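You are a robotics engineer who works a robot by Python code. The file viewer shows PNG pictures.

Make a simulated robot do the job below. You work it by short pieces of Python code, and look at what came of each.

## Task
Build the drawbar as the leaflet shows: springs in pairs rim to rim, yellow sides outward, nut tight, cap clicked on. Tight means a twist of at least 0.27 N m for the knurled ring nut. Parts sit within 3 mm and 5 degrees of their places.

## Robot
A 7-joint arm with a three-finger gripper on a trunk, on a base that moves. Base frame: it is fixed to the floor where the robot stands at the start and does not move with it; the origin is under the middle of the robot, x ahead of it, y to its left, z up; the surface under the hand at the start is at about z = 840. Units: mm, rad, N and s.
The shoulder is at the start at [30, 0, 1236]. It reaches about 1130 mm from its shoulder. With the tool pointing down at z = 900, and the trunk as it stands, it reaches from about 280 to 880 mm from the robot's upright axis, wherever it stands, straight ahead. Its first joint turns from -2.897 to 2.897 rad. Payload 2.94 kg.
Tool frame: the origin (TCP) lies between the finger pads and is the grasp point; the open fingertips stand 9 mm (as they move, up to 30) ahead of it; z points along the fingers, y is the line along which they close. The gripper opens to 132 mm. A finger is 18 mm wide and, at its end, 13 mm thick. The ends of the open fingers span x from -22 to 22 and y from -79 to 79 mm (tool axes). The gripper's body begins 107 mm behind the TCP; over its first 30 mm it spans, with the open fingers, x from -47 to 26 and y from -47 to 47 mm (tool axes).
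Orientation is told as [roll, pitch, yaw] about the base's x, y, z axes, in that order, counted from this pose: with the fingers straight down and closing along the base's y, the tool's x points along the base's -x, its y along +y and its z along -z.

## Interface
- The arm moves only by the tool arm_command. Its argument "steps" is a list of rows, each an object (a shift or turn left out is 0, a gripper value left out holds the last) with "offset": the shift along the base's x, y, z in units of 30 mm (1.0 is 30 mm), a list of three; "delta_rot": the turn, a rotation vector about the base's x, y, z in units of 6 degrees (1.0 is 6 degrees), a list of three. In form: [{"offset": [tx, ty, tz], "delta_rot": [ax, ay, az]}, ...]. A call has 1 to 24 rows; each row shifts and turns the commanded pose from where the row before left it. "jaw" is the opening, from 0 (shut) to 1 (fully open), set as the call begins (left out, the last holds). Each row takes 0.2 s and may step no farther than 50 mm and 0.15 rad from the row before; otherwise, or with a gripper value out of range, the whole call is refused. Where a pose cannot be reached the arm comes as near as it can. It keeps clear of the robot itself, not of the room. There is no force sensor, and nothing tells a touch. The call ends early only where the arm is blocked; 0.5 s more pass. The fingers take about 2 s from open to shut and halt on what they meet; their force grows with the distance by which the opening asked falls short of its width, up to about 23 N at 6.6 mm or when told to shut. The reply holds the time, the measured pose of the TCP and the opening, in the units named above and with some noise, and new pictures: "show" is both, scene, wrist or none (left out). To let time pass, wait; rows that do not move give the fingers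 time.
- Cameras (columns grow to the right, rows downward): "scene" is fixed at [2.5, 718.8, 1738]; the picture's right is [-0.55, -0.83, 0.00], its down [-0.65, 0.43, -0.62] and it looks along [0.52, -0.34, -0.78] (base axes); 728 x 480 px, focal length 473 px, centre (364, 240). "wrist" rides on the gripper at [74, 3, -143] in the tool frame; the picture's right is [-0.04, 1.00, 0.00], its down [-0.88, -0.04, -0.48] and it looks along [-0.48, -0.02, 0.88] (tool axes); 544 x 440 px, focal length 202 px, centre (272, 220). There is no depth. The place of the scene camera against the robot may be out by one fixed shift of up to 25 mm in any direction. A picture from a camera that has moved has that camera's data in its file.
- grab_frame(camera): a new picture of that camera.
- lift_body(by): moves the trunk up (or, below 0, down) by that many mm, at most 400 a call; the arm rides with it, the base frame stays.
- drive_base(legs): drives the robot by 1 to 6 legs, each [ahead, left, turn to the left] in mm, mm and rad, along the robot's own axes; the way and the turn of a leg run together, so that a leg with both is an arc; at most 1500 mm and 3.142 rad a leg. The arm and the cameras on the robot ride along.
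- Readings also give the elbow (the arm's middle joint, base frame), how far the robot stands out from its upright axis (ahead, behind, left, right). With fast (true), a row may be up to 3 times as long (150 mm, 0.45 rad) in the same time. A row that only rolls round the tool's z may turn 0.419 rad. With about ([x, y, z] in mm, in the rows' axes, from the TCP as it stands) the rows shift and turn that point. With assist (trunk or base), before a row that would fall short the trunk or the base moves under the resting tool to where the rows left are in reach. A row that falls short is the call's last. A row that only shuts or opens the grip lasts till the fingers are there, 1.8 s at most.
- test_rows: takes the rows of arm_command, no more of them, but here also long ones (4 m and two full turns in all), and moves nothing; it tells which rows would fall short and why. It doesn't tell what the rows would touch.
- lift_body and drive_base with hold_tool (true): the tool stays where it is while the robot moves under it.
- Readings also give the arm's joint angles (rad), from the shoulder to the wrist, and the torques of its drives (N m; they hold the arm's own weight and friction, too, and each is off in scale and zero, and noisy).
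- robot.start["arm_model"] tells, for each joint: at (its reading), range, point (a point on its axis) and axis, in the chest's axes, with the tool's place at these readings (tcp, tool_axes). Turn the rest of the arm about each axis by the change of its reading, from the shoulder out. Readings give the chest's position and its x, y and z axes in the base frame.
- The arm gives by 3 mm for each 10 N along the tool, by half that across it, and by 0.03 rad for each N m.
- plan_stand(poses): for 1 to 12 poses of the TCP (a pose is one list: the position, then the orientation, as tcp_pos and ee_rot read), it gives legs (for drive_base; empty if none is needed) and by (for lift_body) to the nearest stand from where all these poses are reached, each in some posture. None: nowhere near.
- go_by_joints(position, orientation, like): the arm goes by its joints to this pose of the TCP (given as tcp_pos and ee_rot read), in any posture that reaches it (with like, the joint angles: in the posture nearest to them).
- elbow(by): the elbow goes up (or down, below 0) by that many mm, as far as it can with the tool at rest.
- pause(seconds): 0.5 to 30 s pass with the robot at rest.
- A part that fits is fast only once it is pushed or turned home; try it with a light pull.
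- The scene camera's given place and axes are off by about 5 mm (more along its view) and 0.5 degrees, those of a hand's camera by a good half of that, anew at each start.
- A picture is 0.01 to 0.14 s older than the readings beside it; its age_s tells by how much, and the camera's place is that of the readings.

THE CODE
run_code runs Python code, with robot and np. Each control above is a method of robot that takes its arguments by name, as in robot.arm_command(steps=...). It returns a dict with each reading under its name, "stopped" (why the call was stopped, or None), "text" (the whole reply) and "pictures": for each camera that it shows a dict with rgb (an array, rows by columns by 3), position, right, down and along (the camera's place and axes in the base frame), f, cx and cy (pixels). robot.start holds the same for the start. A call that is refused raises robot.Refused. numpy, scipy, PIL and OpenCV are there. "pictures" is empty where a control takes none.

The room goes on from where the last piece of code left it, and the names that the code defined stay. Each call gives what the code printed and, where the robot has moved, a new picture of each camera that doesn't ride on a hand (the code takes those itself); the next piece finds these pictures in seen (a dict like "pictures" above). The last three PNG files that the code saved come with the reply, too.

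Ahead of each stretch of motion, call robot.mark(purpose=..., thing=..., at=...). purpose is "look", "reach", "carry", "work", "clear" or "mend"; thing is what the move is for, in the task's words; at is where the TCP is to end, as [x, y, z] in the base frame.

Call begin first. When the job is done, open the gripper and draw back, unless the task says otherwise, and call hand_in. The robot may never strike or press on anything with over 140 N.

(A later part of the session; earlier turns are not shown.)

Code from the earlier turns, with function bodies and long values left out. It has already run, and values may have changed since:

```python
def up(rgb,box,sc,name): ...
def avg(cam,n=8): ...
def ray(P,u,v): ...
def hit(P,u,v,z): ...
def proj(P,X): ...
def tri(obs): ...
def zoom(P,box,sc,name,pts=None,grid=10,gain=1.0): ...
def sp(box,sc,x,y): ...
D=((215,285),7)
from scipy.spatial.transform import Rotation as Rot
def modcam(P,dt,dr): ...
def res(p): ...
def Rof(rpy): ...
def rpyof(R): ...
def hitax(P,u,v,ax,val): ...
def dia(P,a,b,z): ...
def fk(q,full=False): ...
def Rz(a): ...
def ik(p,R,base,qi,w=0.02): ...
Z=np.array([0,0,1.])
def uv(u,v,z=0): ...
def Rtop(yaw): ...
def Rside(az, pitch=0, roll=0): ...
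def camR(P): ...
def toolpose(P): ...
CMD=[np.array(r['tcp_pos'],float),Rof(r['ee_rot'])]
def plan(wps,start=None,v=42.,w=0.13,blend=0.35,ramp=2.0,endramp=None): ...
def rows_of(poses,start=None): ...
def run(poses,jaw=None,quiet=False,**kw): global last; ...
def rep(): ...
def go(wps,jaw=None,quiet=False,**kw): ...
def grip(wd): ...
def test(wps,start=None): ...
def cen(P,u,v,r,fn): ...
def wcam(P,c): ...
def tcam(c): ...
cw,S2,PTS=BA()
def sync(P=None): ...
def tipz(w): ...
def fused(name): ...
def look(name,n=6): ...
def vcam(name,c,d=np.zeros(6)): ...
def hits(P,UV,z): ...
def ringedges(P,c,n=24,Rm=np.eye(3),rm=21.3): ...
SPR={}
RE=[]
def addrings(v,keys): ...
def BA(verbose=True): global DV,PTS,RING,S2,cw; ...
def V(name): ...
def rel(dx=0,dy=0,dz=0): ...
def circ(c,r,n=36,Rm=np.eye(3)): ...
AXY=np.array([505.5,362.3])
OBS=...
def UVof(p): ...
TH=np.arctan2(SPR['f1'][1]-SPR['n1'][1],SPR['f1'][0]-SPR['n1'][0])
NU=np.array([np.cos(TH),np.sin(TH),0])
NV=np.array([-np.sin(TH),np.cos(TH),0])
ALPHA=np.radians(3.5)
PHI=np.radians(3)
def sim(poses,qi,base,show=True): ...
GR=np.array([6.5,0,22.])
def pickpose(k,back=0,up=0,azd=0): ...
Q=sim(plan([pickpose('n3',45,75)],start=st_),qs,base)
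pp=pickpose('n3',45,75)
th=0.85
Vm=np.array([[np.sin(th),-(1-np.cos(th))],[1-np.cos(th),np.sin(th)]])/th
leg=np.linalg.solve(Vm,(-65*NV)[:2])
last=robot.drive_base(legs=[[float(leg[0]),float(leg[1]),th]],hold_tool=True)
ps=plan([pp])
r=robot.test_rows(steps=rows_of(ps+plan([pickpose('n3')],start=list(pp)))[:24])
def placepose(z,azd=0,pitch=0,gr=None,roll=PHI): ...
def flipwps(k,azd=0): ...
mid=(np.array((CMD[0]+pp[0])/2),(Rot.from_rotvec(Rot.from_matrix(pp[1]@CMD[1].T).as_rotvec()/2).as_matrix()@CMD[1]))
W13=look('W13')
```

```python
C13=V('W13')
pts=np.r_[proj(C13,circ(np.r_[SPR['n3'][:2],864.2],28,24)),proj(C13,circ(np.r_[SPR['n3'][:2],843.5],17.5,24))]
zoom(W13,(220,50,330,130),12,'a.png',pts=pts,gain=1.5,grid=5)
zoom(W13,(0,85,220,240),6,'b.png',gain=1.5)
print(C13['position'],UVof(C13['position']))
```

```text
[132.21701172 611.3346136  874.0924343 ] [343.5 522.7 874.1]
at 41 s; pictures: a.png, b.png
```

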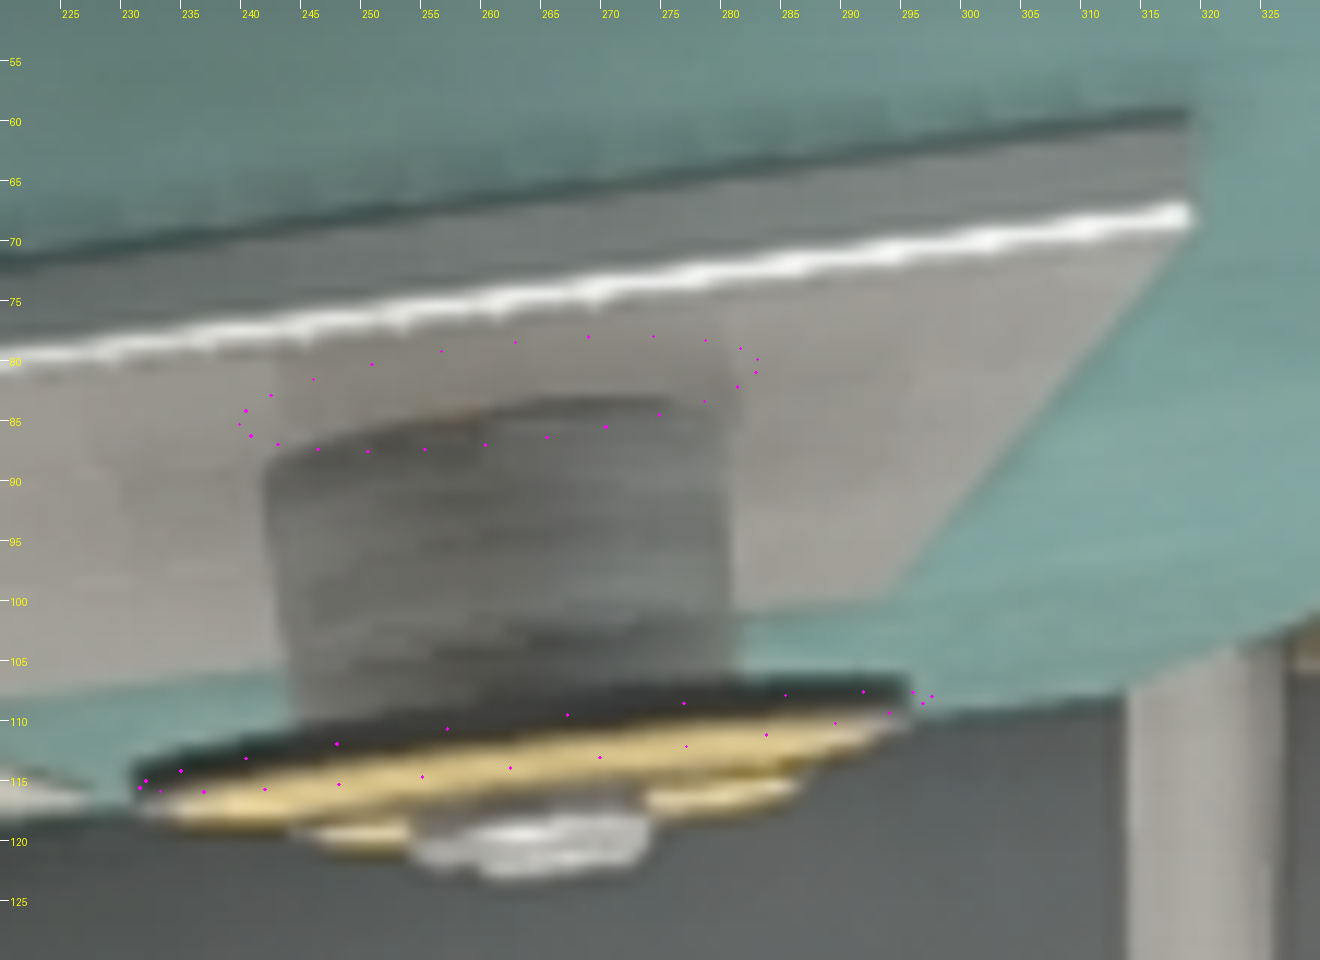

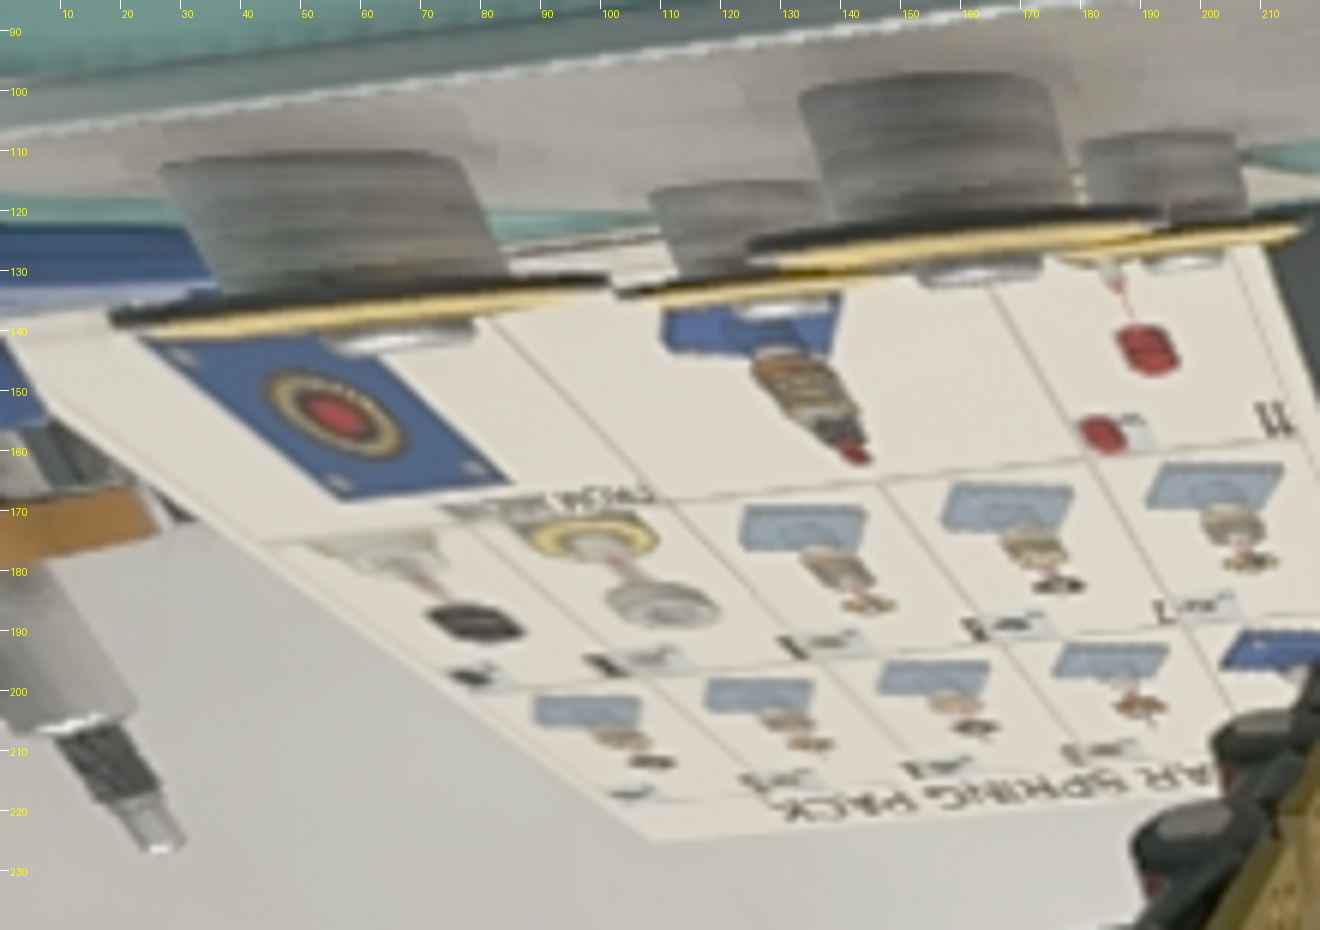

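```python
def hitplane(P,u,v,X,n):
    o,d=ray(P,u,v); return o+d*((np.array(X)-o)@n)/(d@n)
M=((220,50),12);N_=((0,85),6)
OBS+=[('W13','tip',*sp(*N_,162,848),0.5),('W13','p_near3',*sp(*M,532,856),0.4),('W13','p_near2',*sp(*N_,980,276),0.5),('W13','p_near1',*sp(*N_,402,343),0.6),('W13','trayc3',*sp(*M,1190,222),0.5)]
OBS+=[('S0','p_near3',*sp(*D,491,874),0.35),('S0','trayc3',*sp(*D,521,1130),0.4)]
BA(); C13=V('W13')
for nm,p in dict(rimLb=(130,766),rimLt=(134,806),rimRb=(908,677),rimRt=(911,718),postL=(263,478),postR=(730,432),pegtop=(530,858)).items(): print(nm,UVof(hitplane(C13,*sp(*M,*p),SPR['n3'],NU)))
print('tray front',[UVof(hitplane(C13,*sp(*M,*p),PTS['trayc3'],NU)) for p in [(1190,108),(1190,228)]])
print({k:UVof(v).tolist() for k,v in SPR.items()})
nn=(np.r_[AXY,0]-C13['position']); nn[2]=0; nn/=np.linalg.norm(nn)
for nm,p in dict(shoulderR=(137,712),shouldertop=(62,728),threadtop=(128,797),tip=(162,848),bronzetop=(162,535),bronzebot=(140,490)).items(): print(nm,UVof(hitplane(C13,*sp(*N_,*p),np.r_[AXY,0],nn)))
```

```text
wrist [-1.1893 -1.0025 -1.4312  0.0025 -0.0031  0.0034] [0.3722 0.2067 0.5306 0.0009 0.0011 0.0011]
scene [ -3.7693  -9.4664 -19.7258   0.0104   0.0003  -0.0033]
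pads [12.87  8.4  26.05  1.11] [81.6, 132.2] [25.6  8.5] rms 0.43
ring [865.29   0.84  25.53  16.21] [0.55 0.07 0.05 0.04]
bolt1 [481.3 308.2 855.6] [0.4 0.4 1.1]
bolt2 [451.1 386.4 855.5] [0.4 0.5 1.1]
bolt3 [559.  337.7 856.6] [0.8 0.6 2. ]
bolt4 [529.4 416.8 855.2] [0.5 0.6 1.1]
bronze [925.4 169.4 849.9] [0.9 0.5 1.8]
cap [893.4  31.9 853.9] [0.7 0.8 1.3]
collar [505.1 362.7 890.2] [0.5 0.5 1.2]
leaf_bl [550.9 648.5 843.7] [0.8 0.8 1. ]
leaf_br [706.5 256.8 845. ] [1.5 0.7 1.7]
nut [826.7 125.7 853. ] [0.5 0.4 1. ]
p_far1 [463.8 539.4 869.8] [0.6 0.7 0.9]
p_far2 [431.4 623.4 869.3] [0.6 0.8 0.8]
p_near1 [379.9 507.1 870. ] [0.6 0.5 0.6]
p_near2 [347.7 591.2 869.8] [0.6 0.5 0.5]
p_near3 [315.6 674.9 871. ] [0.8 0.6 0.6]
shoulder [506.2 363.1 936. ] [0.5 0.5 1.1]
steel [723.8 153.1 851.3] [1.3 0.8 1.5]
tip [505.4 362.1 971.4] [0.4 0.4 0.7]
trayc1 [357.6 456.2 844.1] [0.6 0.6 0.9]
trayc2 [514.7 516.6 844.7] [0.6 0.7 1. ]
trayc3 [264.7 697.3 845.5] [0.9 0.7 0.5]
{'n1': [380.5, 507.2, 865.3], 'f1': [464.4, 539.6, 865.3], 'n2': [348.2, 591.2, 865.3], 'f2': [432.2, 623.6, 865.3], 'n3': [315.8, 675.3, 865.3], 'f3': [399.8, 707.6, 865.3]}
rimLb [537.8 488.  862.4]
rimLt [537.8 487.9 865. ]
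rimRb [537.8 543.6 862.4]
rimRt [537.8 543.7 865. ]
postL [537.8 500.4 846.1]
postR [537.8 532.3 846.7]
pegtop [537.8 515.8 871.1]
tray front [array([498. , 555.1, 840.6]), array([498. , 555.1, 845.7])]
{'n1': [537.6, 336.1, 865.3], 'f1': [627.6, 336.1, 865.3], 'n2': [537.7, 426.2, 865.3], 'f2': [627.7, 426.1, 865.3], 'n3': [537.8, 516.2, 865.3], 'f3': [627.8, 516.1, 865.3]}
shoulderR [609.6 161.3 939.7]
shouldertop [600.1 154.5 939.3]
threadtop [602.  155.9 957.8]
tip [601.8 155.8 971.4]
bronzetop [625.9 172.8 902.6]
bronzebot [626.6 173.3 892.4]
at 41 s; pictures: none, as the robot has not moved
```

```python
def resync(name):
    C=V(name); CMD[0],CMD[1]=C['tp'].copy(),C['tR'].copy()
def pickpose(k,back=0,up=0,azd=0):
    R=Rside(TH+np.radians(azd),ALPHA,PHI); h=Rz(np.radians(azd))@NU
    return np.r_[SPR[k][:2],863.7]-R@GR-back*h+up*Z,R
resync('W13')
go([pickpose('n3',12,14),pickpose('n3',0,0)],v=18,endramp=3)
W14=look('W14'); p,R=fused('W14'); print('disc in tool',R.T@(np.r_[SPR['n3'][:2],863.7]-p))
zoom(W14,(0,0,544,440),2,'a.png',grid=50,gain=1.4)
zoom(avg('scene',6),(240,350,420,480),7,'b.png',gain=1.2)
```

```text
t 42.8 tcp [296.2, 668.0, 871.4] cmd [295.8 667.2 871.5] rot err [-0.0008  0.0059 -0.0027] w 72.5 
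 q [-0.878, 0.447, 0.967, 0.988, -1.676, 1.388, 2.464] tq [0.3, -25.21, -24.43, -12.29, -1.09, 0.94, 0.07]
W14 tool [296.56 668.02 870.95] d [ 0.71  0.85 -0.58] rot [-0.0016  0.0054 -0.0036]
disc in tool [ 5.84130242 -0.43157362 21.02842832]
at 43 s; pictures: scene, a.png, b.png
```

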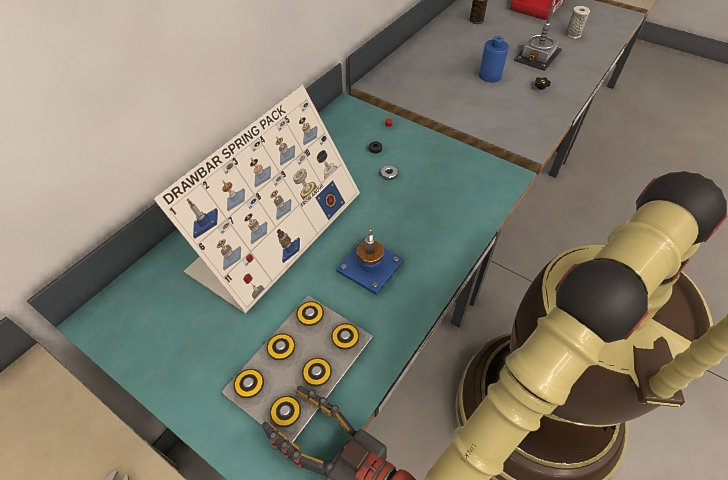

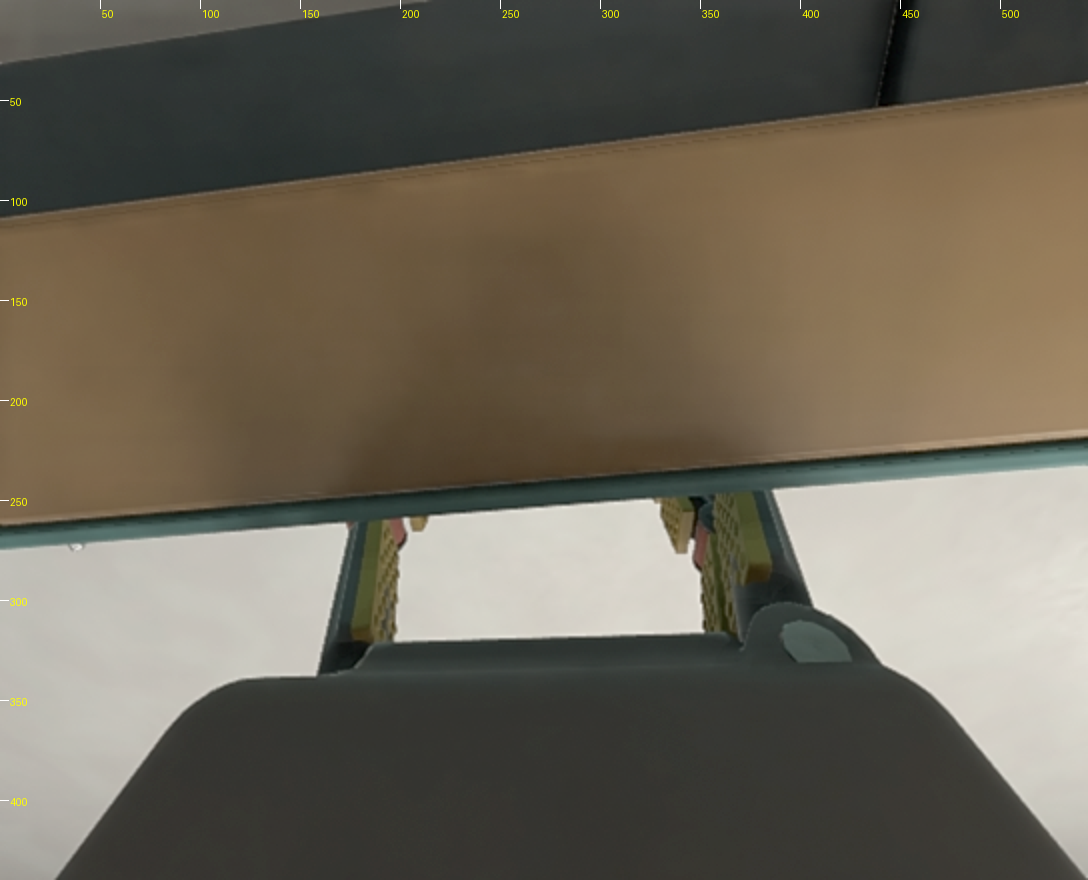

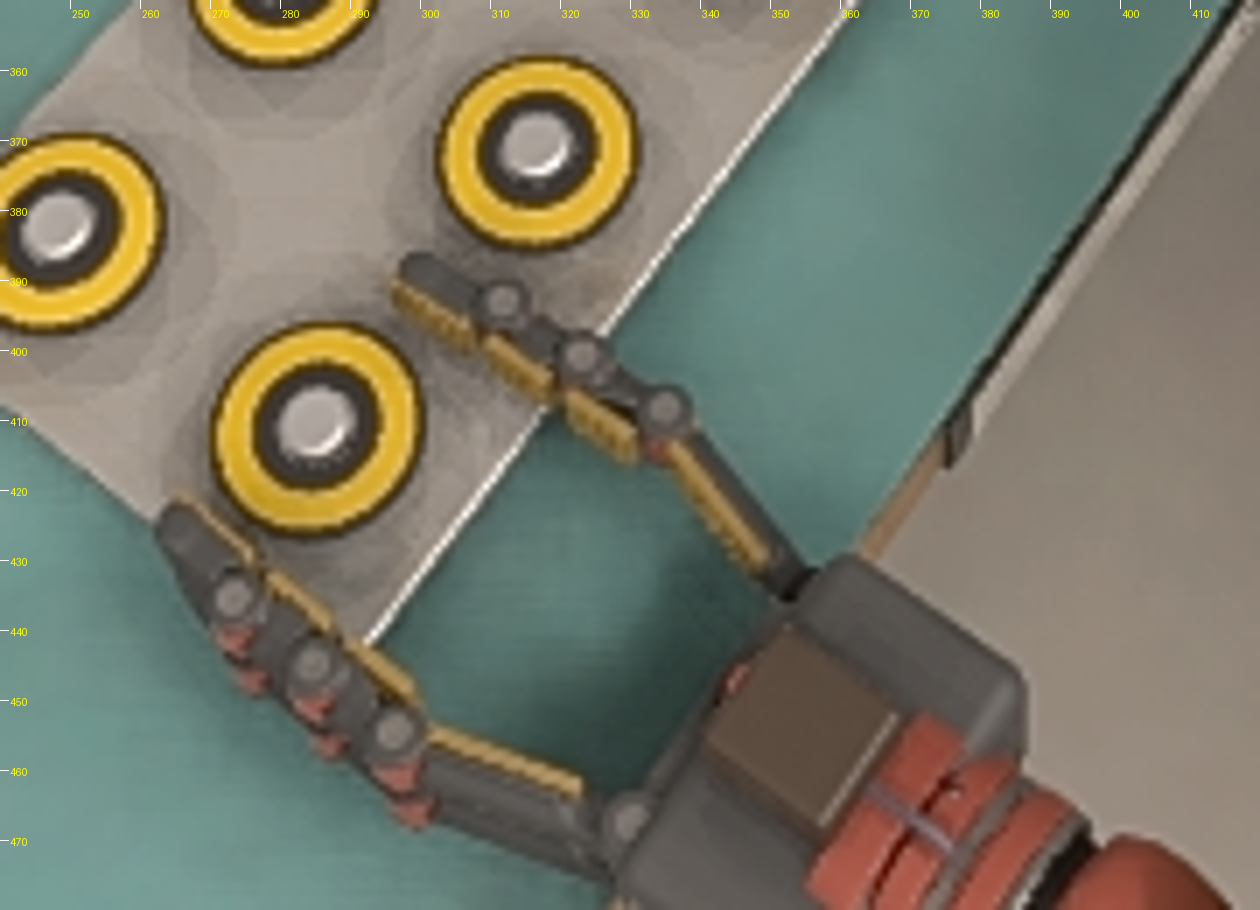

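```python
grip(48)
zoom(avg('scene',6),(240,350,420,480),7,'b.png',gain=1.2)
```

```text
t 44.4 tcp [296.7, 666.7, 871.4] cmd [295.8 667.2 871.5] rot err [-0.003   0.0045 -0.0026] w 54.6 
 q [-0.878, 0.447, 0.967, 0.99, -1.676, 1.388, 2.463] tq [0.62, -24.58, -24.37, -11.57, -0.92, 0.96, 0.04]
at 44 s; pictures: scene, b.png
```

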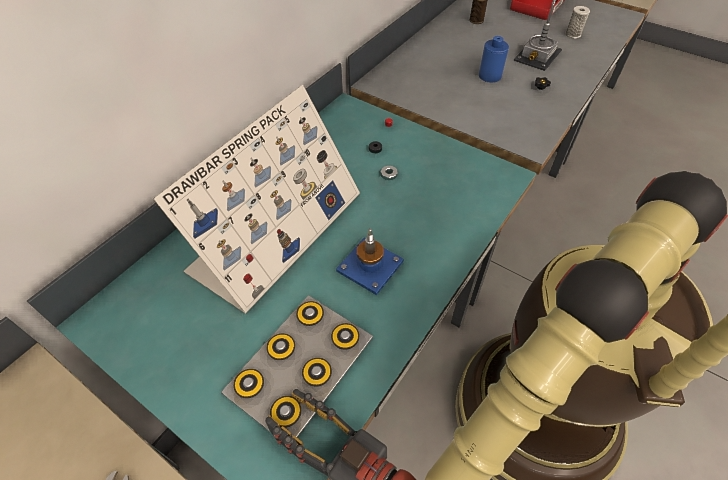

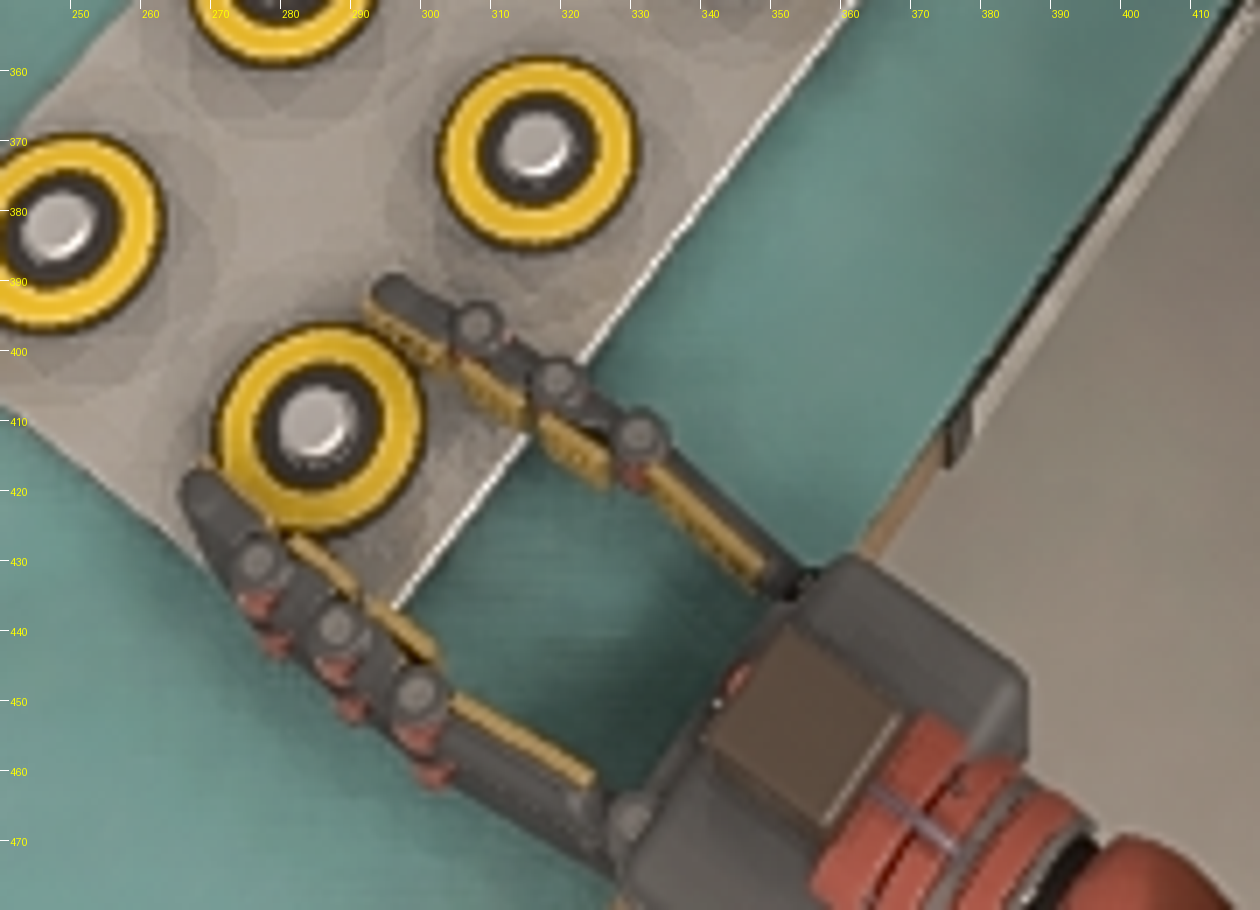

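```python
robot.mark(purpose='carry',thing='spring',at=[float(x) for x in placepose(935)[0]])
go([(rel(0,0,14),None),(rel(0,0,70),None)],v=18,ramp=3)
W15=look('W15'); T=tcam(cw)
Rd=np.linalg.inv(fused('W14')[1])
zoom(W15,(215,150,335,250),10,'a.png',gain=1.6,pts=proj(T,circ([5.8,0,21],27.9,36,Rd)))
```

```text
t 46.2 tcp [296.6, 667.3, 941.1] cmd [295.8 667.2 941.5] rot err [ 0.0011  0.0032 -0.0028] w 54.6 
 q [-0.878, 0.339, 0.939, 1.035, -1.662, 1.381, 2.375] tq [0.52, -24.2, -25.1, -13.32, -1.43, 0.99, 0.09]
W15 tool [296.71 667.73 940.87] d [ 0.87  0.56 -0.66] rot [-0.0001  0.0031 -0.004 ]
at 46 s; pictures: scene, a.png
```

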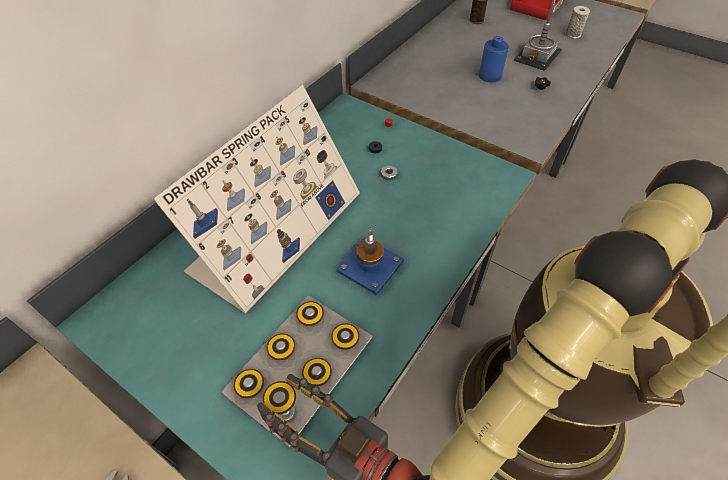

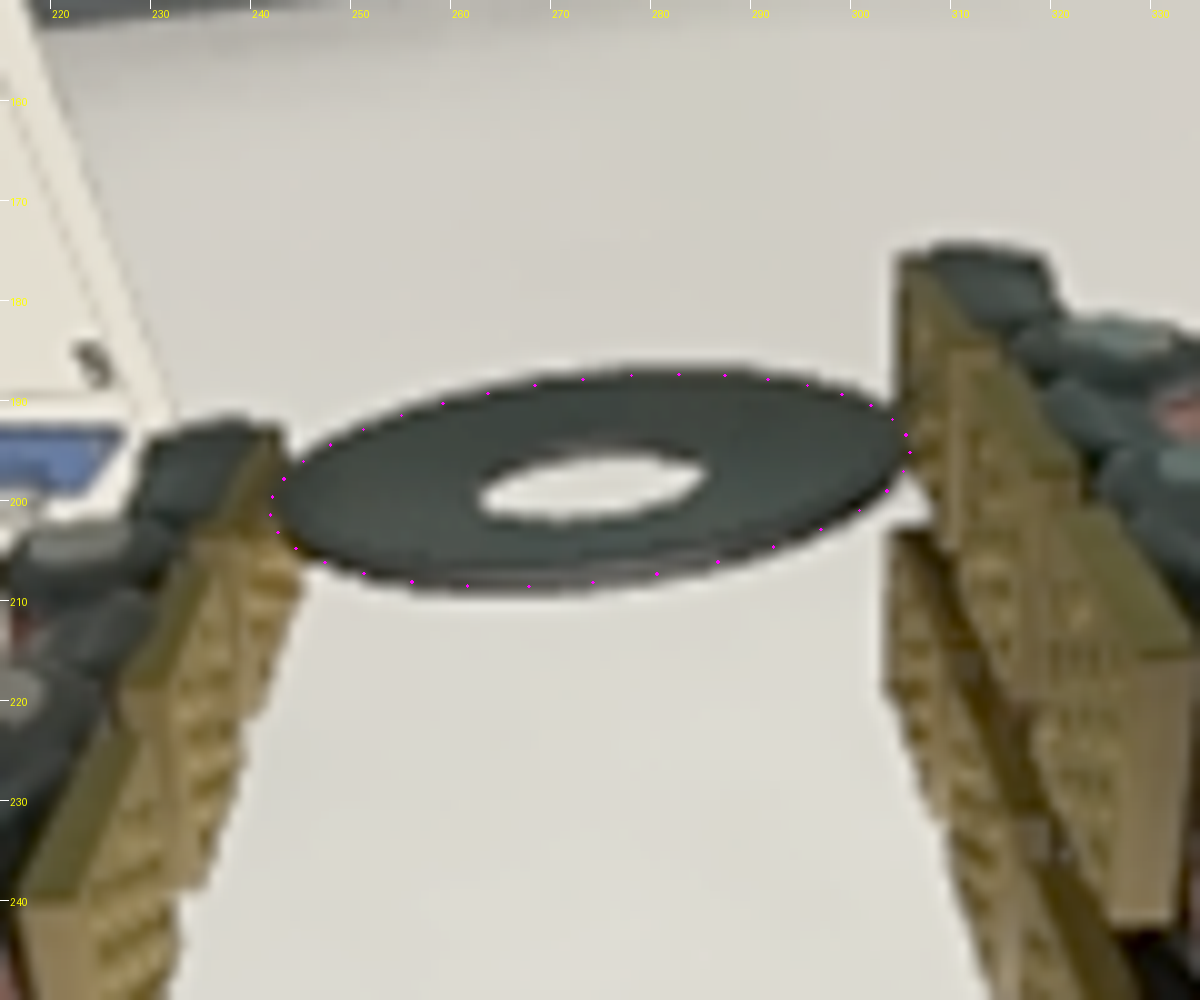

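```python
AXY=np.array([505.3,362.2])
def placepose(z,azd=0,pitch=-ALPHA,gr=None,roll=PHI):
    R=Rside(TH+np.radians(azd),pitch,np.pi+roll); return np.r_[AXY,z]-R@(GR if gr is None else gr),R
print(placepose(940)[1].T@Z, Rd@Z)
g=np.array([5.8,0,21.])
def flip_to(zend,g,azd=0):
    p1=CMD[0].copy(); p2,Rb=placepose(1018,azd,gr=g)
    pm=(p1+p2)/2; pm[2]=1003; pm-=10*NU
    return [(pm,Rside(TH,0,PHI-np.pi/2)),(p2,Rb),placepose(zend,azd,gr=g)]
wp=flip_to(984,g); ps=plan(wp,w=0.14); print(len(ps))
Qs=sim(ps,last['joint angles'],(132,-76,0.856,982))
print(robot.test_rows(steps=rows_of(ps[1::2]))['text'])
```

```text
[ 0.99676689 -0.05223834  0.06104854] [-0.99638282  0.05265269 -0.06670061]
26
26 rows; end [-0.45  0.09  0.6   2.23 -2.2   1.5  -0.13] 
 min [-0.88 -0.    0.6   1.3  -2.2   1.39 -0.18] 
 max [-0.45  0.51  0.6   2.23 -1.68  1.5   2.44] 
 maxstep [0.04 0.05 0.   0.05 0.04 0.03 0.12] err 0.0
every row is in reach
at 46 s; pictures: scene
```

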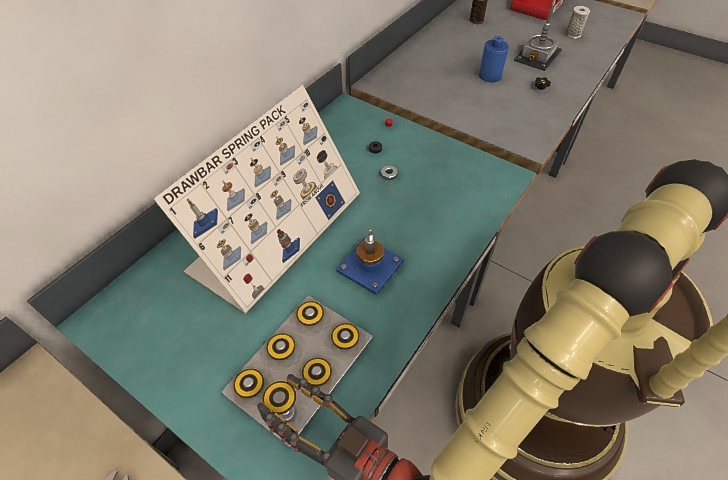

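```python
def maxstep(ps):
    rw=rows_of(ps); return max(np.linalg.norm(r_['offset'])*30 for r_ in rw),max(np.linalg.norm(r_['delta_rot'])*np.radians(6) for r_ in rw)
ps=plan(wp,w=0.147,ramp=1,endramp=2); print(len(ps),maxstep(ps))
assert len(ps)<=24 and maxstep(ps)[1]<0.15
run(ps)
W16=look('W16'); C16=V('W16')
zoom(W16,(0,0,544,440),2,'b.png',grid=50)
zoom(W16,(215,90,335,240),8,'a.png',gain=1.4,pts=np.r_[proj(T,circ(g,27.9,36,Rd@Rot.from_rotvec([0,0,0]).as_matrix())),proj(C16,circ([*AXY,971.4],3.5,12)),proj(C16,circ([*AXY,902.5],29,24))])
```

```text
24 (np.float64(17.805109758732307), np.float64(0.14623992306770348))
t 51.3 tcp [486.3, 355.2, 976.6] cmd [486.  355.1 976.9] rot err [ 0.0026 -0.0062  0.0002] w 54.6 
 q [-0.445, -0.093, 0.803, 2.115, -2.203, 1.454, -0.197] tq [-0.04, -12.52, -18.39, -7.25, -0.29, 1.49, 0.0]
W16 tool [486.49 354.55 976.17] d [ 0.52 -0.51 -0.77] rot [ 0.0018 -0.006   0.0002]
at 51 s; pictures: scene, b.png, a.png
```

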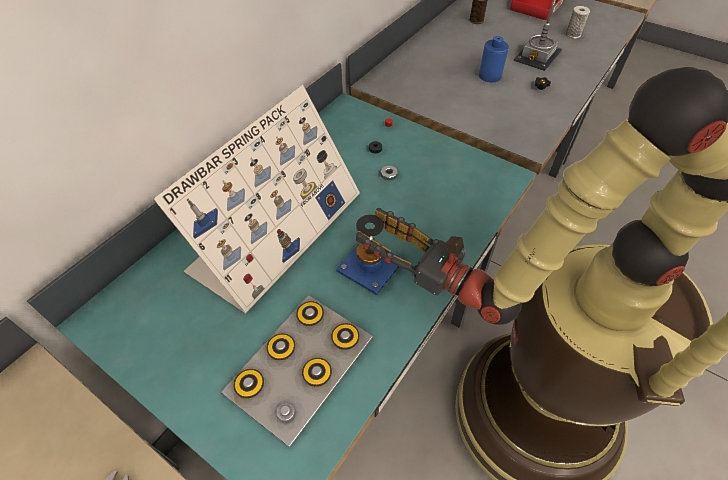

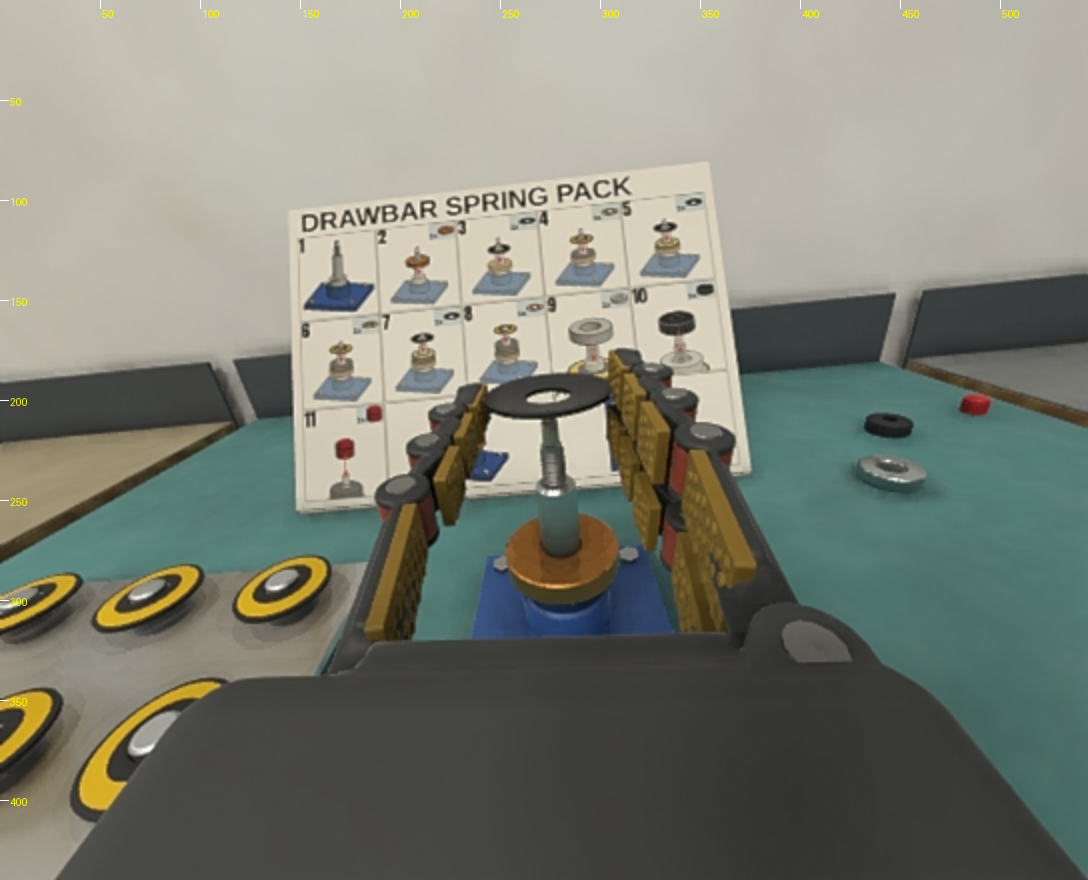

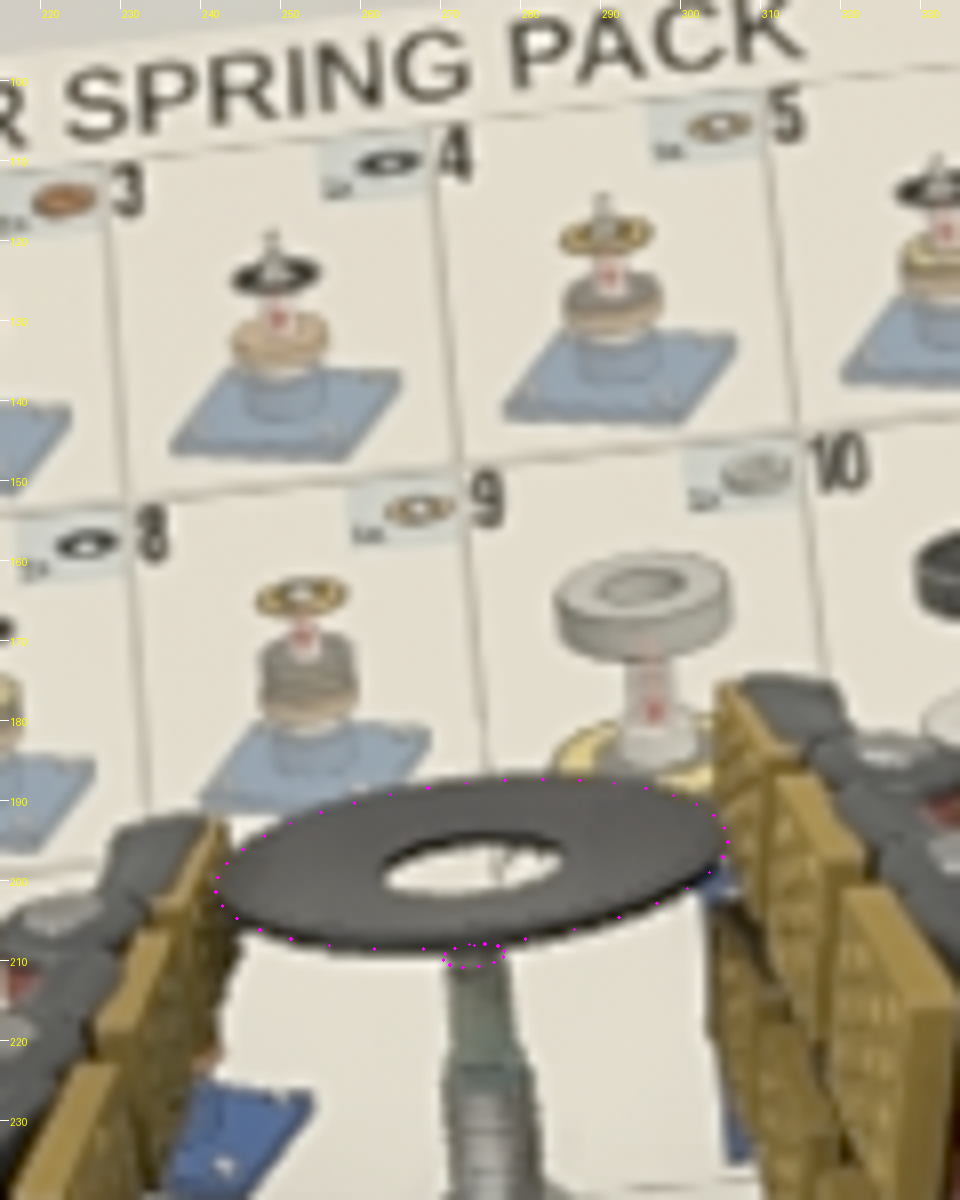

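```python
zoom(W16,(235,195,335,315),10,'b.png',gain=1.3,pts=np.r_[proj(C16,circ([*AXY,938],10,24)),proj(C16,circ([*AXY,902.5],29,36)),proj(C16,PTS['bolt3'])[None],proj(C16,PTS['bolt4'])[None]])
RE=[e for e in RE]
addrings('W16',['f1','f2']); BA(False); C16=V('W16'); T=tcam(cw)
print('disc',C16['tp']+C16['tR']@g)
```

```text
W16 f1 24; W16 f2 22; 
wrist [-1.1496 -0.9936 -1.1808  0.0025 -0.0028  0.0035] [0.3678 0.1904 0.4752 0.0008 0.0011 0.0009]
scene [ -3.8782  -9.3784 -20.2266   0.0103   0.0003  -0.0034]
pads [12.89  8.41 26.02  1.16] [81.6, 132.2] [26.1  8.8] rms 0.44
ring [864.95   0.82  25.53  16.2 ] [0.43 0.06 0.05 0.04]
disc [505.9015939  361.80713001 983.58169315]
at 51 s; pictures: b.png
```

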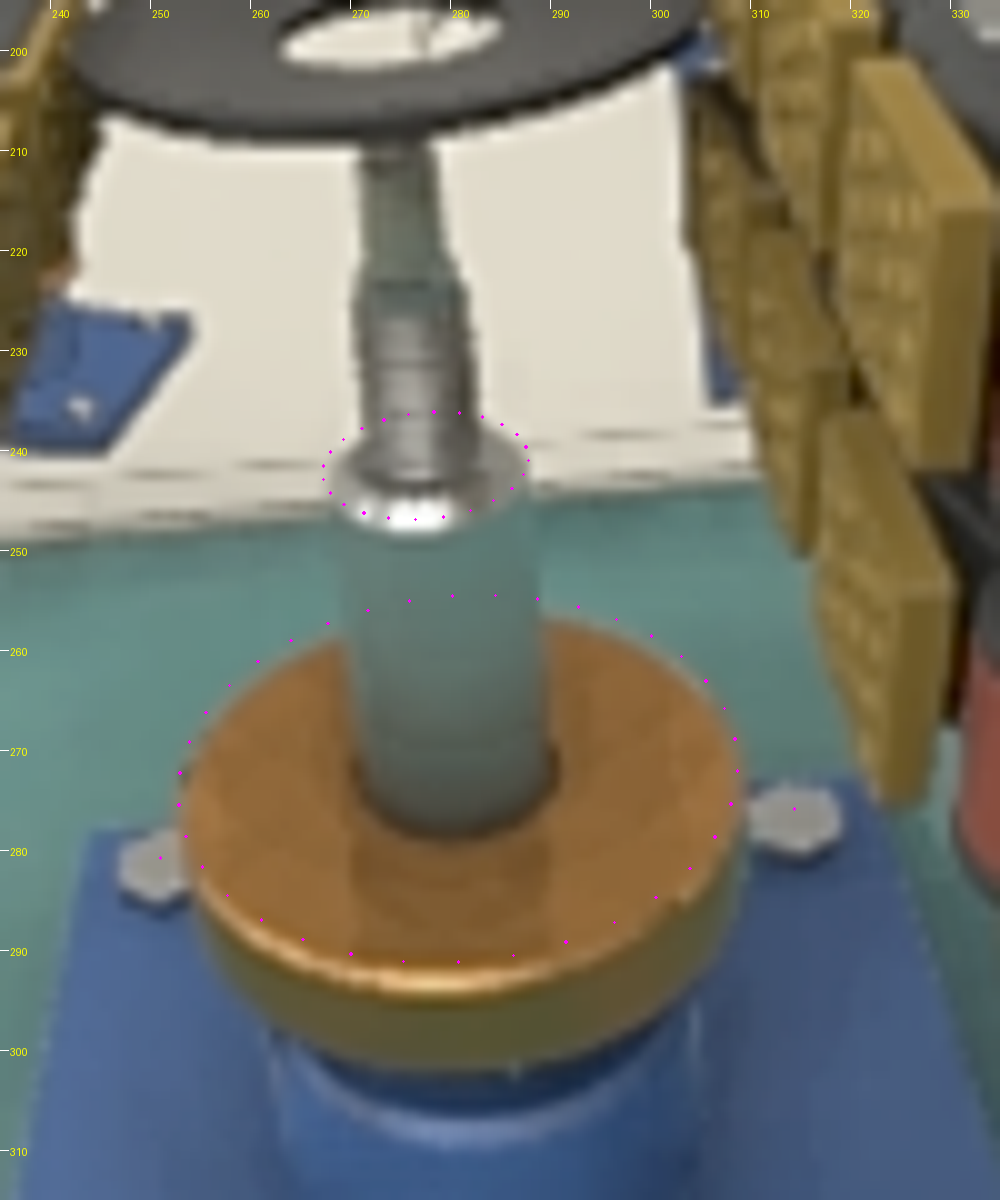

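```python
O_=((235,195),10)
OBS+=[('W16','bolt4',*sp(*O_,157,864),0.3),('W16','bolt3',*sp(*O_,797,817),0.3)]
BA(False); C16=V('W16'); T=tcam(cw); dpos=C16['tp']+C16['tR']@g; print('disc',dpos,PTS['tip'],(PTS['bolt1']+PTS['bolt2']+PTS['bolt3']+PTS['bolt4'])/4)
e=AXY-dpos[:2]
go([(rel(e[0],e[1],-10),None),(rel(e[0],e[1],945.5-dpos[2]),None)],v=14,ramp=1,endramp=2)
W17=look('W17'); C17=V('W17'); print('disc',C17['tp']+C17['tR']@g)
zoom(W17,(235,155,325,255),11,'a.png',gain=1.4,pts=np.r_[proj(T,circ(g,27.9,36,Rd)),proj(C17,circ([*AXY,971.2],3.5,12)),proj(C17,circ([*AXY,937.5],10,24)),proj(C17,circ([*AXY,901],29,36))])
```

```text
wrist [-1.1309 -0.9722 -1.1764  0.0025 -0.0029  0.0035] [0.3652 0.1886 0.4708 0.0008 0.0011 0.0009]
scene [ -3.915   -9.3398 -20.2593   0.0103   0.0002  -0.0034]
pads [12.89  8.41 26.01  1.17] [81.6, 132.2] [26.1  8.9] rms 0.44
ring [864.93   0.82  25.54  16.2 ] [0.43 0.06 0.05 0.04]
disc [505.90385924 361.71337268 983.60857463] [505.35835172 362.1355432  971.02017528] [505.0652432 362.2300394 855.3762991]
t 52.5 tcp [485.4, 355.1, 939.6] cmd [485.4 355.5 938.8] rot err [ 0.0022 -0.0029 -0.0007] w 54.6 
 q [-0.449, -0.016, 0.864, 2.068, -2.204, 1.504, -0.124] tq [0.51, -13.03, -18.01, -6.11, -0.22, 1.56, -0.05]
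W17 tool [485.5  355.33 938.76] d [ 0.14 -0.22 -0.07] rot [ 0.0025 -0.0039 -0.    ]
disc [504.80561011 362.45215282 945.91689283]
at 53 s; pictures: scene, a.png
```

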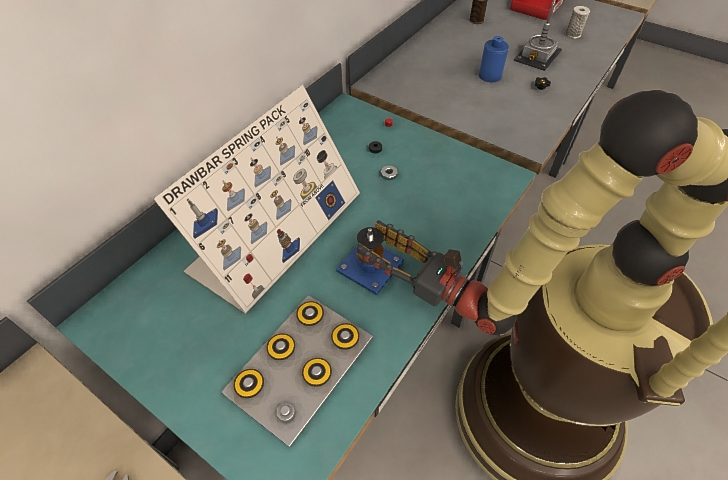

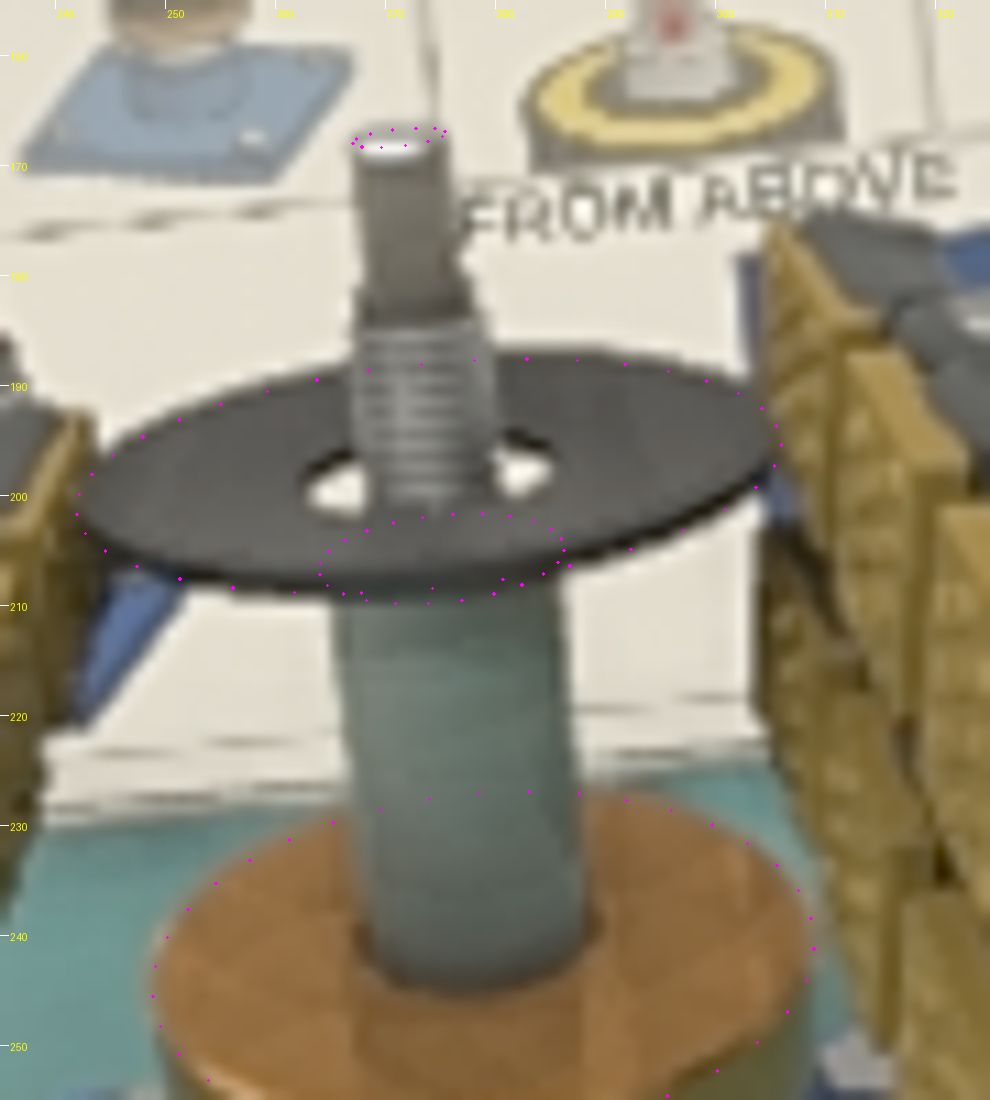

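```python
go([(rel(0.3,-0.1,-14),None)],v=4,ramp=0.5,endramp=1)
W18=look('W18'); C18=V('W18'); print('disc',C18['tp']+C18['tR']@g)
zoom(W18,(235,140,325,255),10,'a.png',gain=1.4,pts=np.r_[proj(T,circ(g,27.9,36,Rd)),proj(C18,circ([*AXY,971.2],3.5,12)),proj(C18,circ([*AXY,937.5],10,24)),proj(C18,circ([*AXY,901],29,36))])
```

```text
t 54.3 tcp [486.5, 356.0, 924.4] cmd [485.7 355.4 924.8] rot err [ 0.0043 -0.0054 -0.0027] w 54.6 
 q [-0.447, 0.014, 0.885, 2.046, -2.206, 1.522, -0.101] tq [0.56, -12.33, -18.43, -6.43, -0.27, 1.13, -0.07]
W18 tool [486.54 355.26 924.58] d [ 0.87 -0.19 -0.25] rot [ 0.0035 -0.0056 -0.002 ]
disc [505.84448617 362.33378984 931.7787372 ]
at 54 s; pictures: scene, a.png
```

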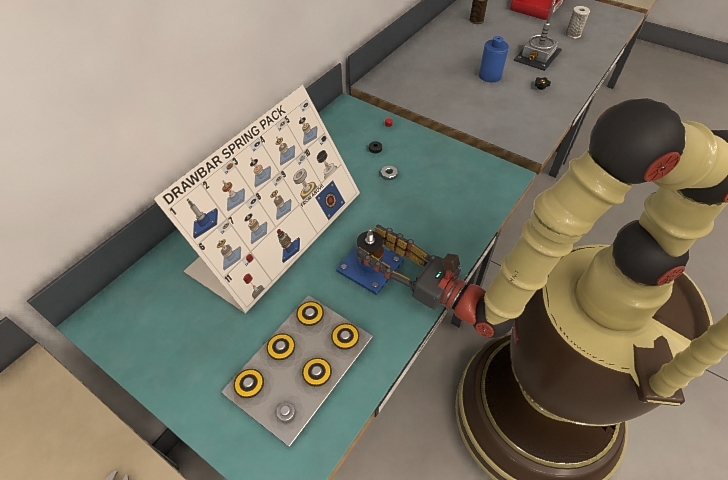

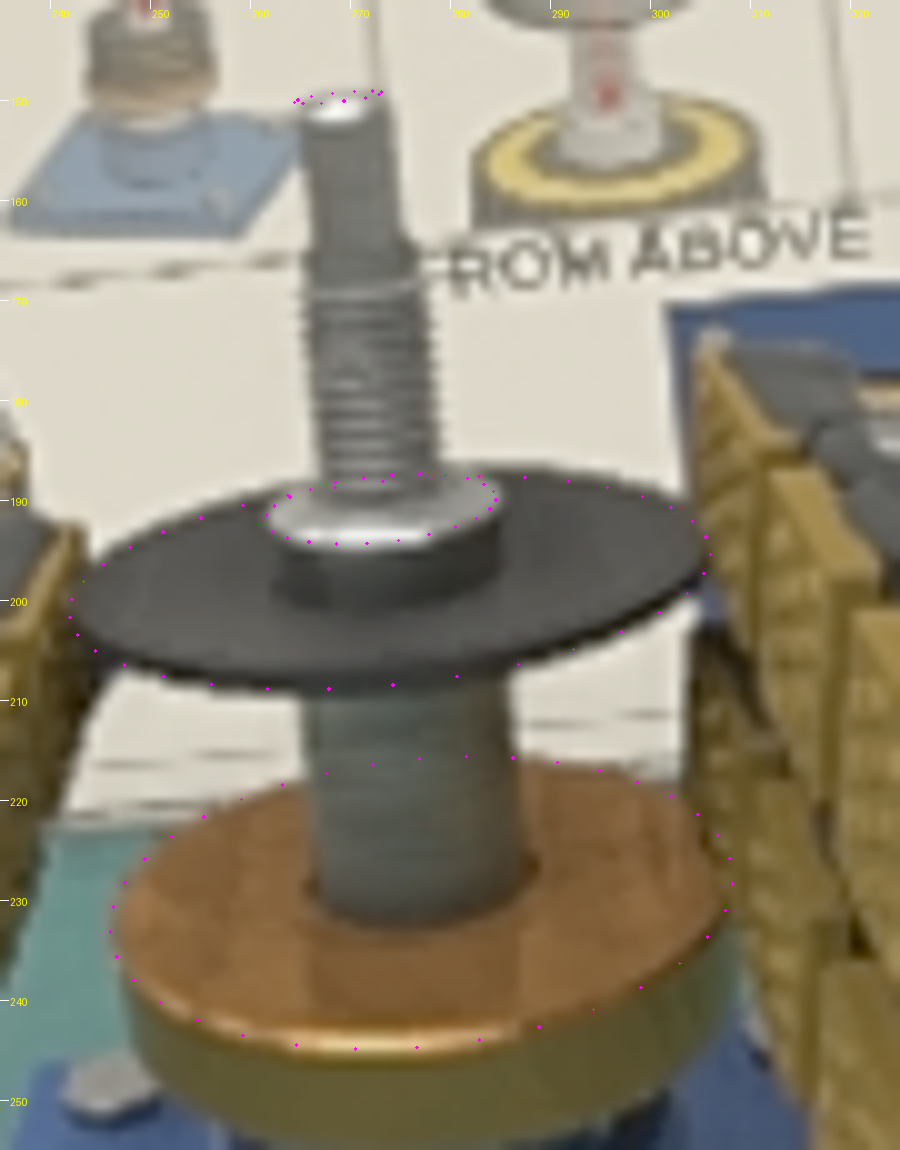

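```python
robot.mark(purpose='clear',thing='spring',at=[float(x) for x in rel(0,0,0)-50*NU+60*Z])
grip(72)
W19=look('W19'); C19=V('W19')
zoom(W19,(225,140,335,265),9,'a.png',gain=1.4,pts=np.r_[proj(C19,circ([*AXY,971.2],3.5,12)),proj(C19,circ([*AXY,905.5],27.9,36))])
```

```text
t 55.3 tcp [486.4, 356.0, 924.2] cmd [485.7 355.4 924.8] rot err [ 0.0016 -0.006  -0.0008] w 71.8 
 q [-0.447, 0.017, 0.885, 2.044, -2.206, 1.524, -0.103] tq [0.04, -13.93, -17.88, -4.61, -0.08, 1.36, -0.04]
W19 tool [486.9  355.85 923.45] d [ 1.24  0.4  -1.38] rot [ 0.0013 -0.0057 -0.0014]
at 55 s; pictures: scene, a.png
```

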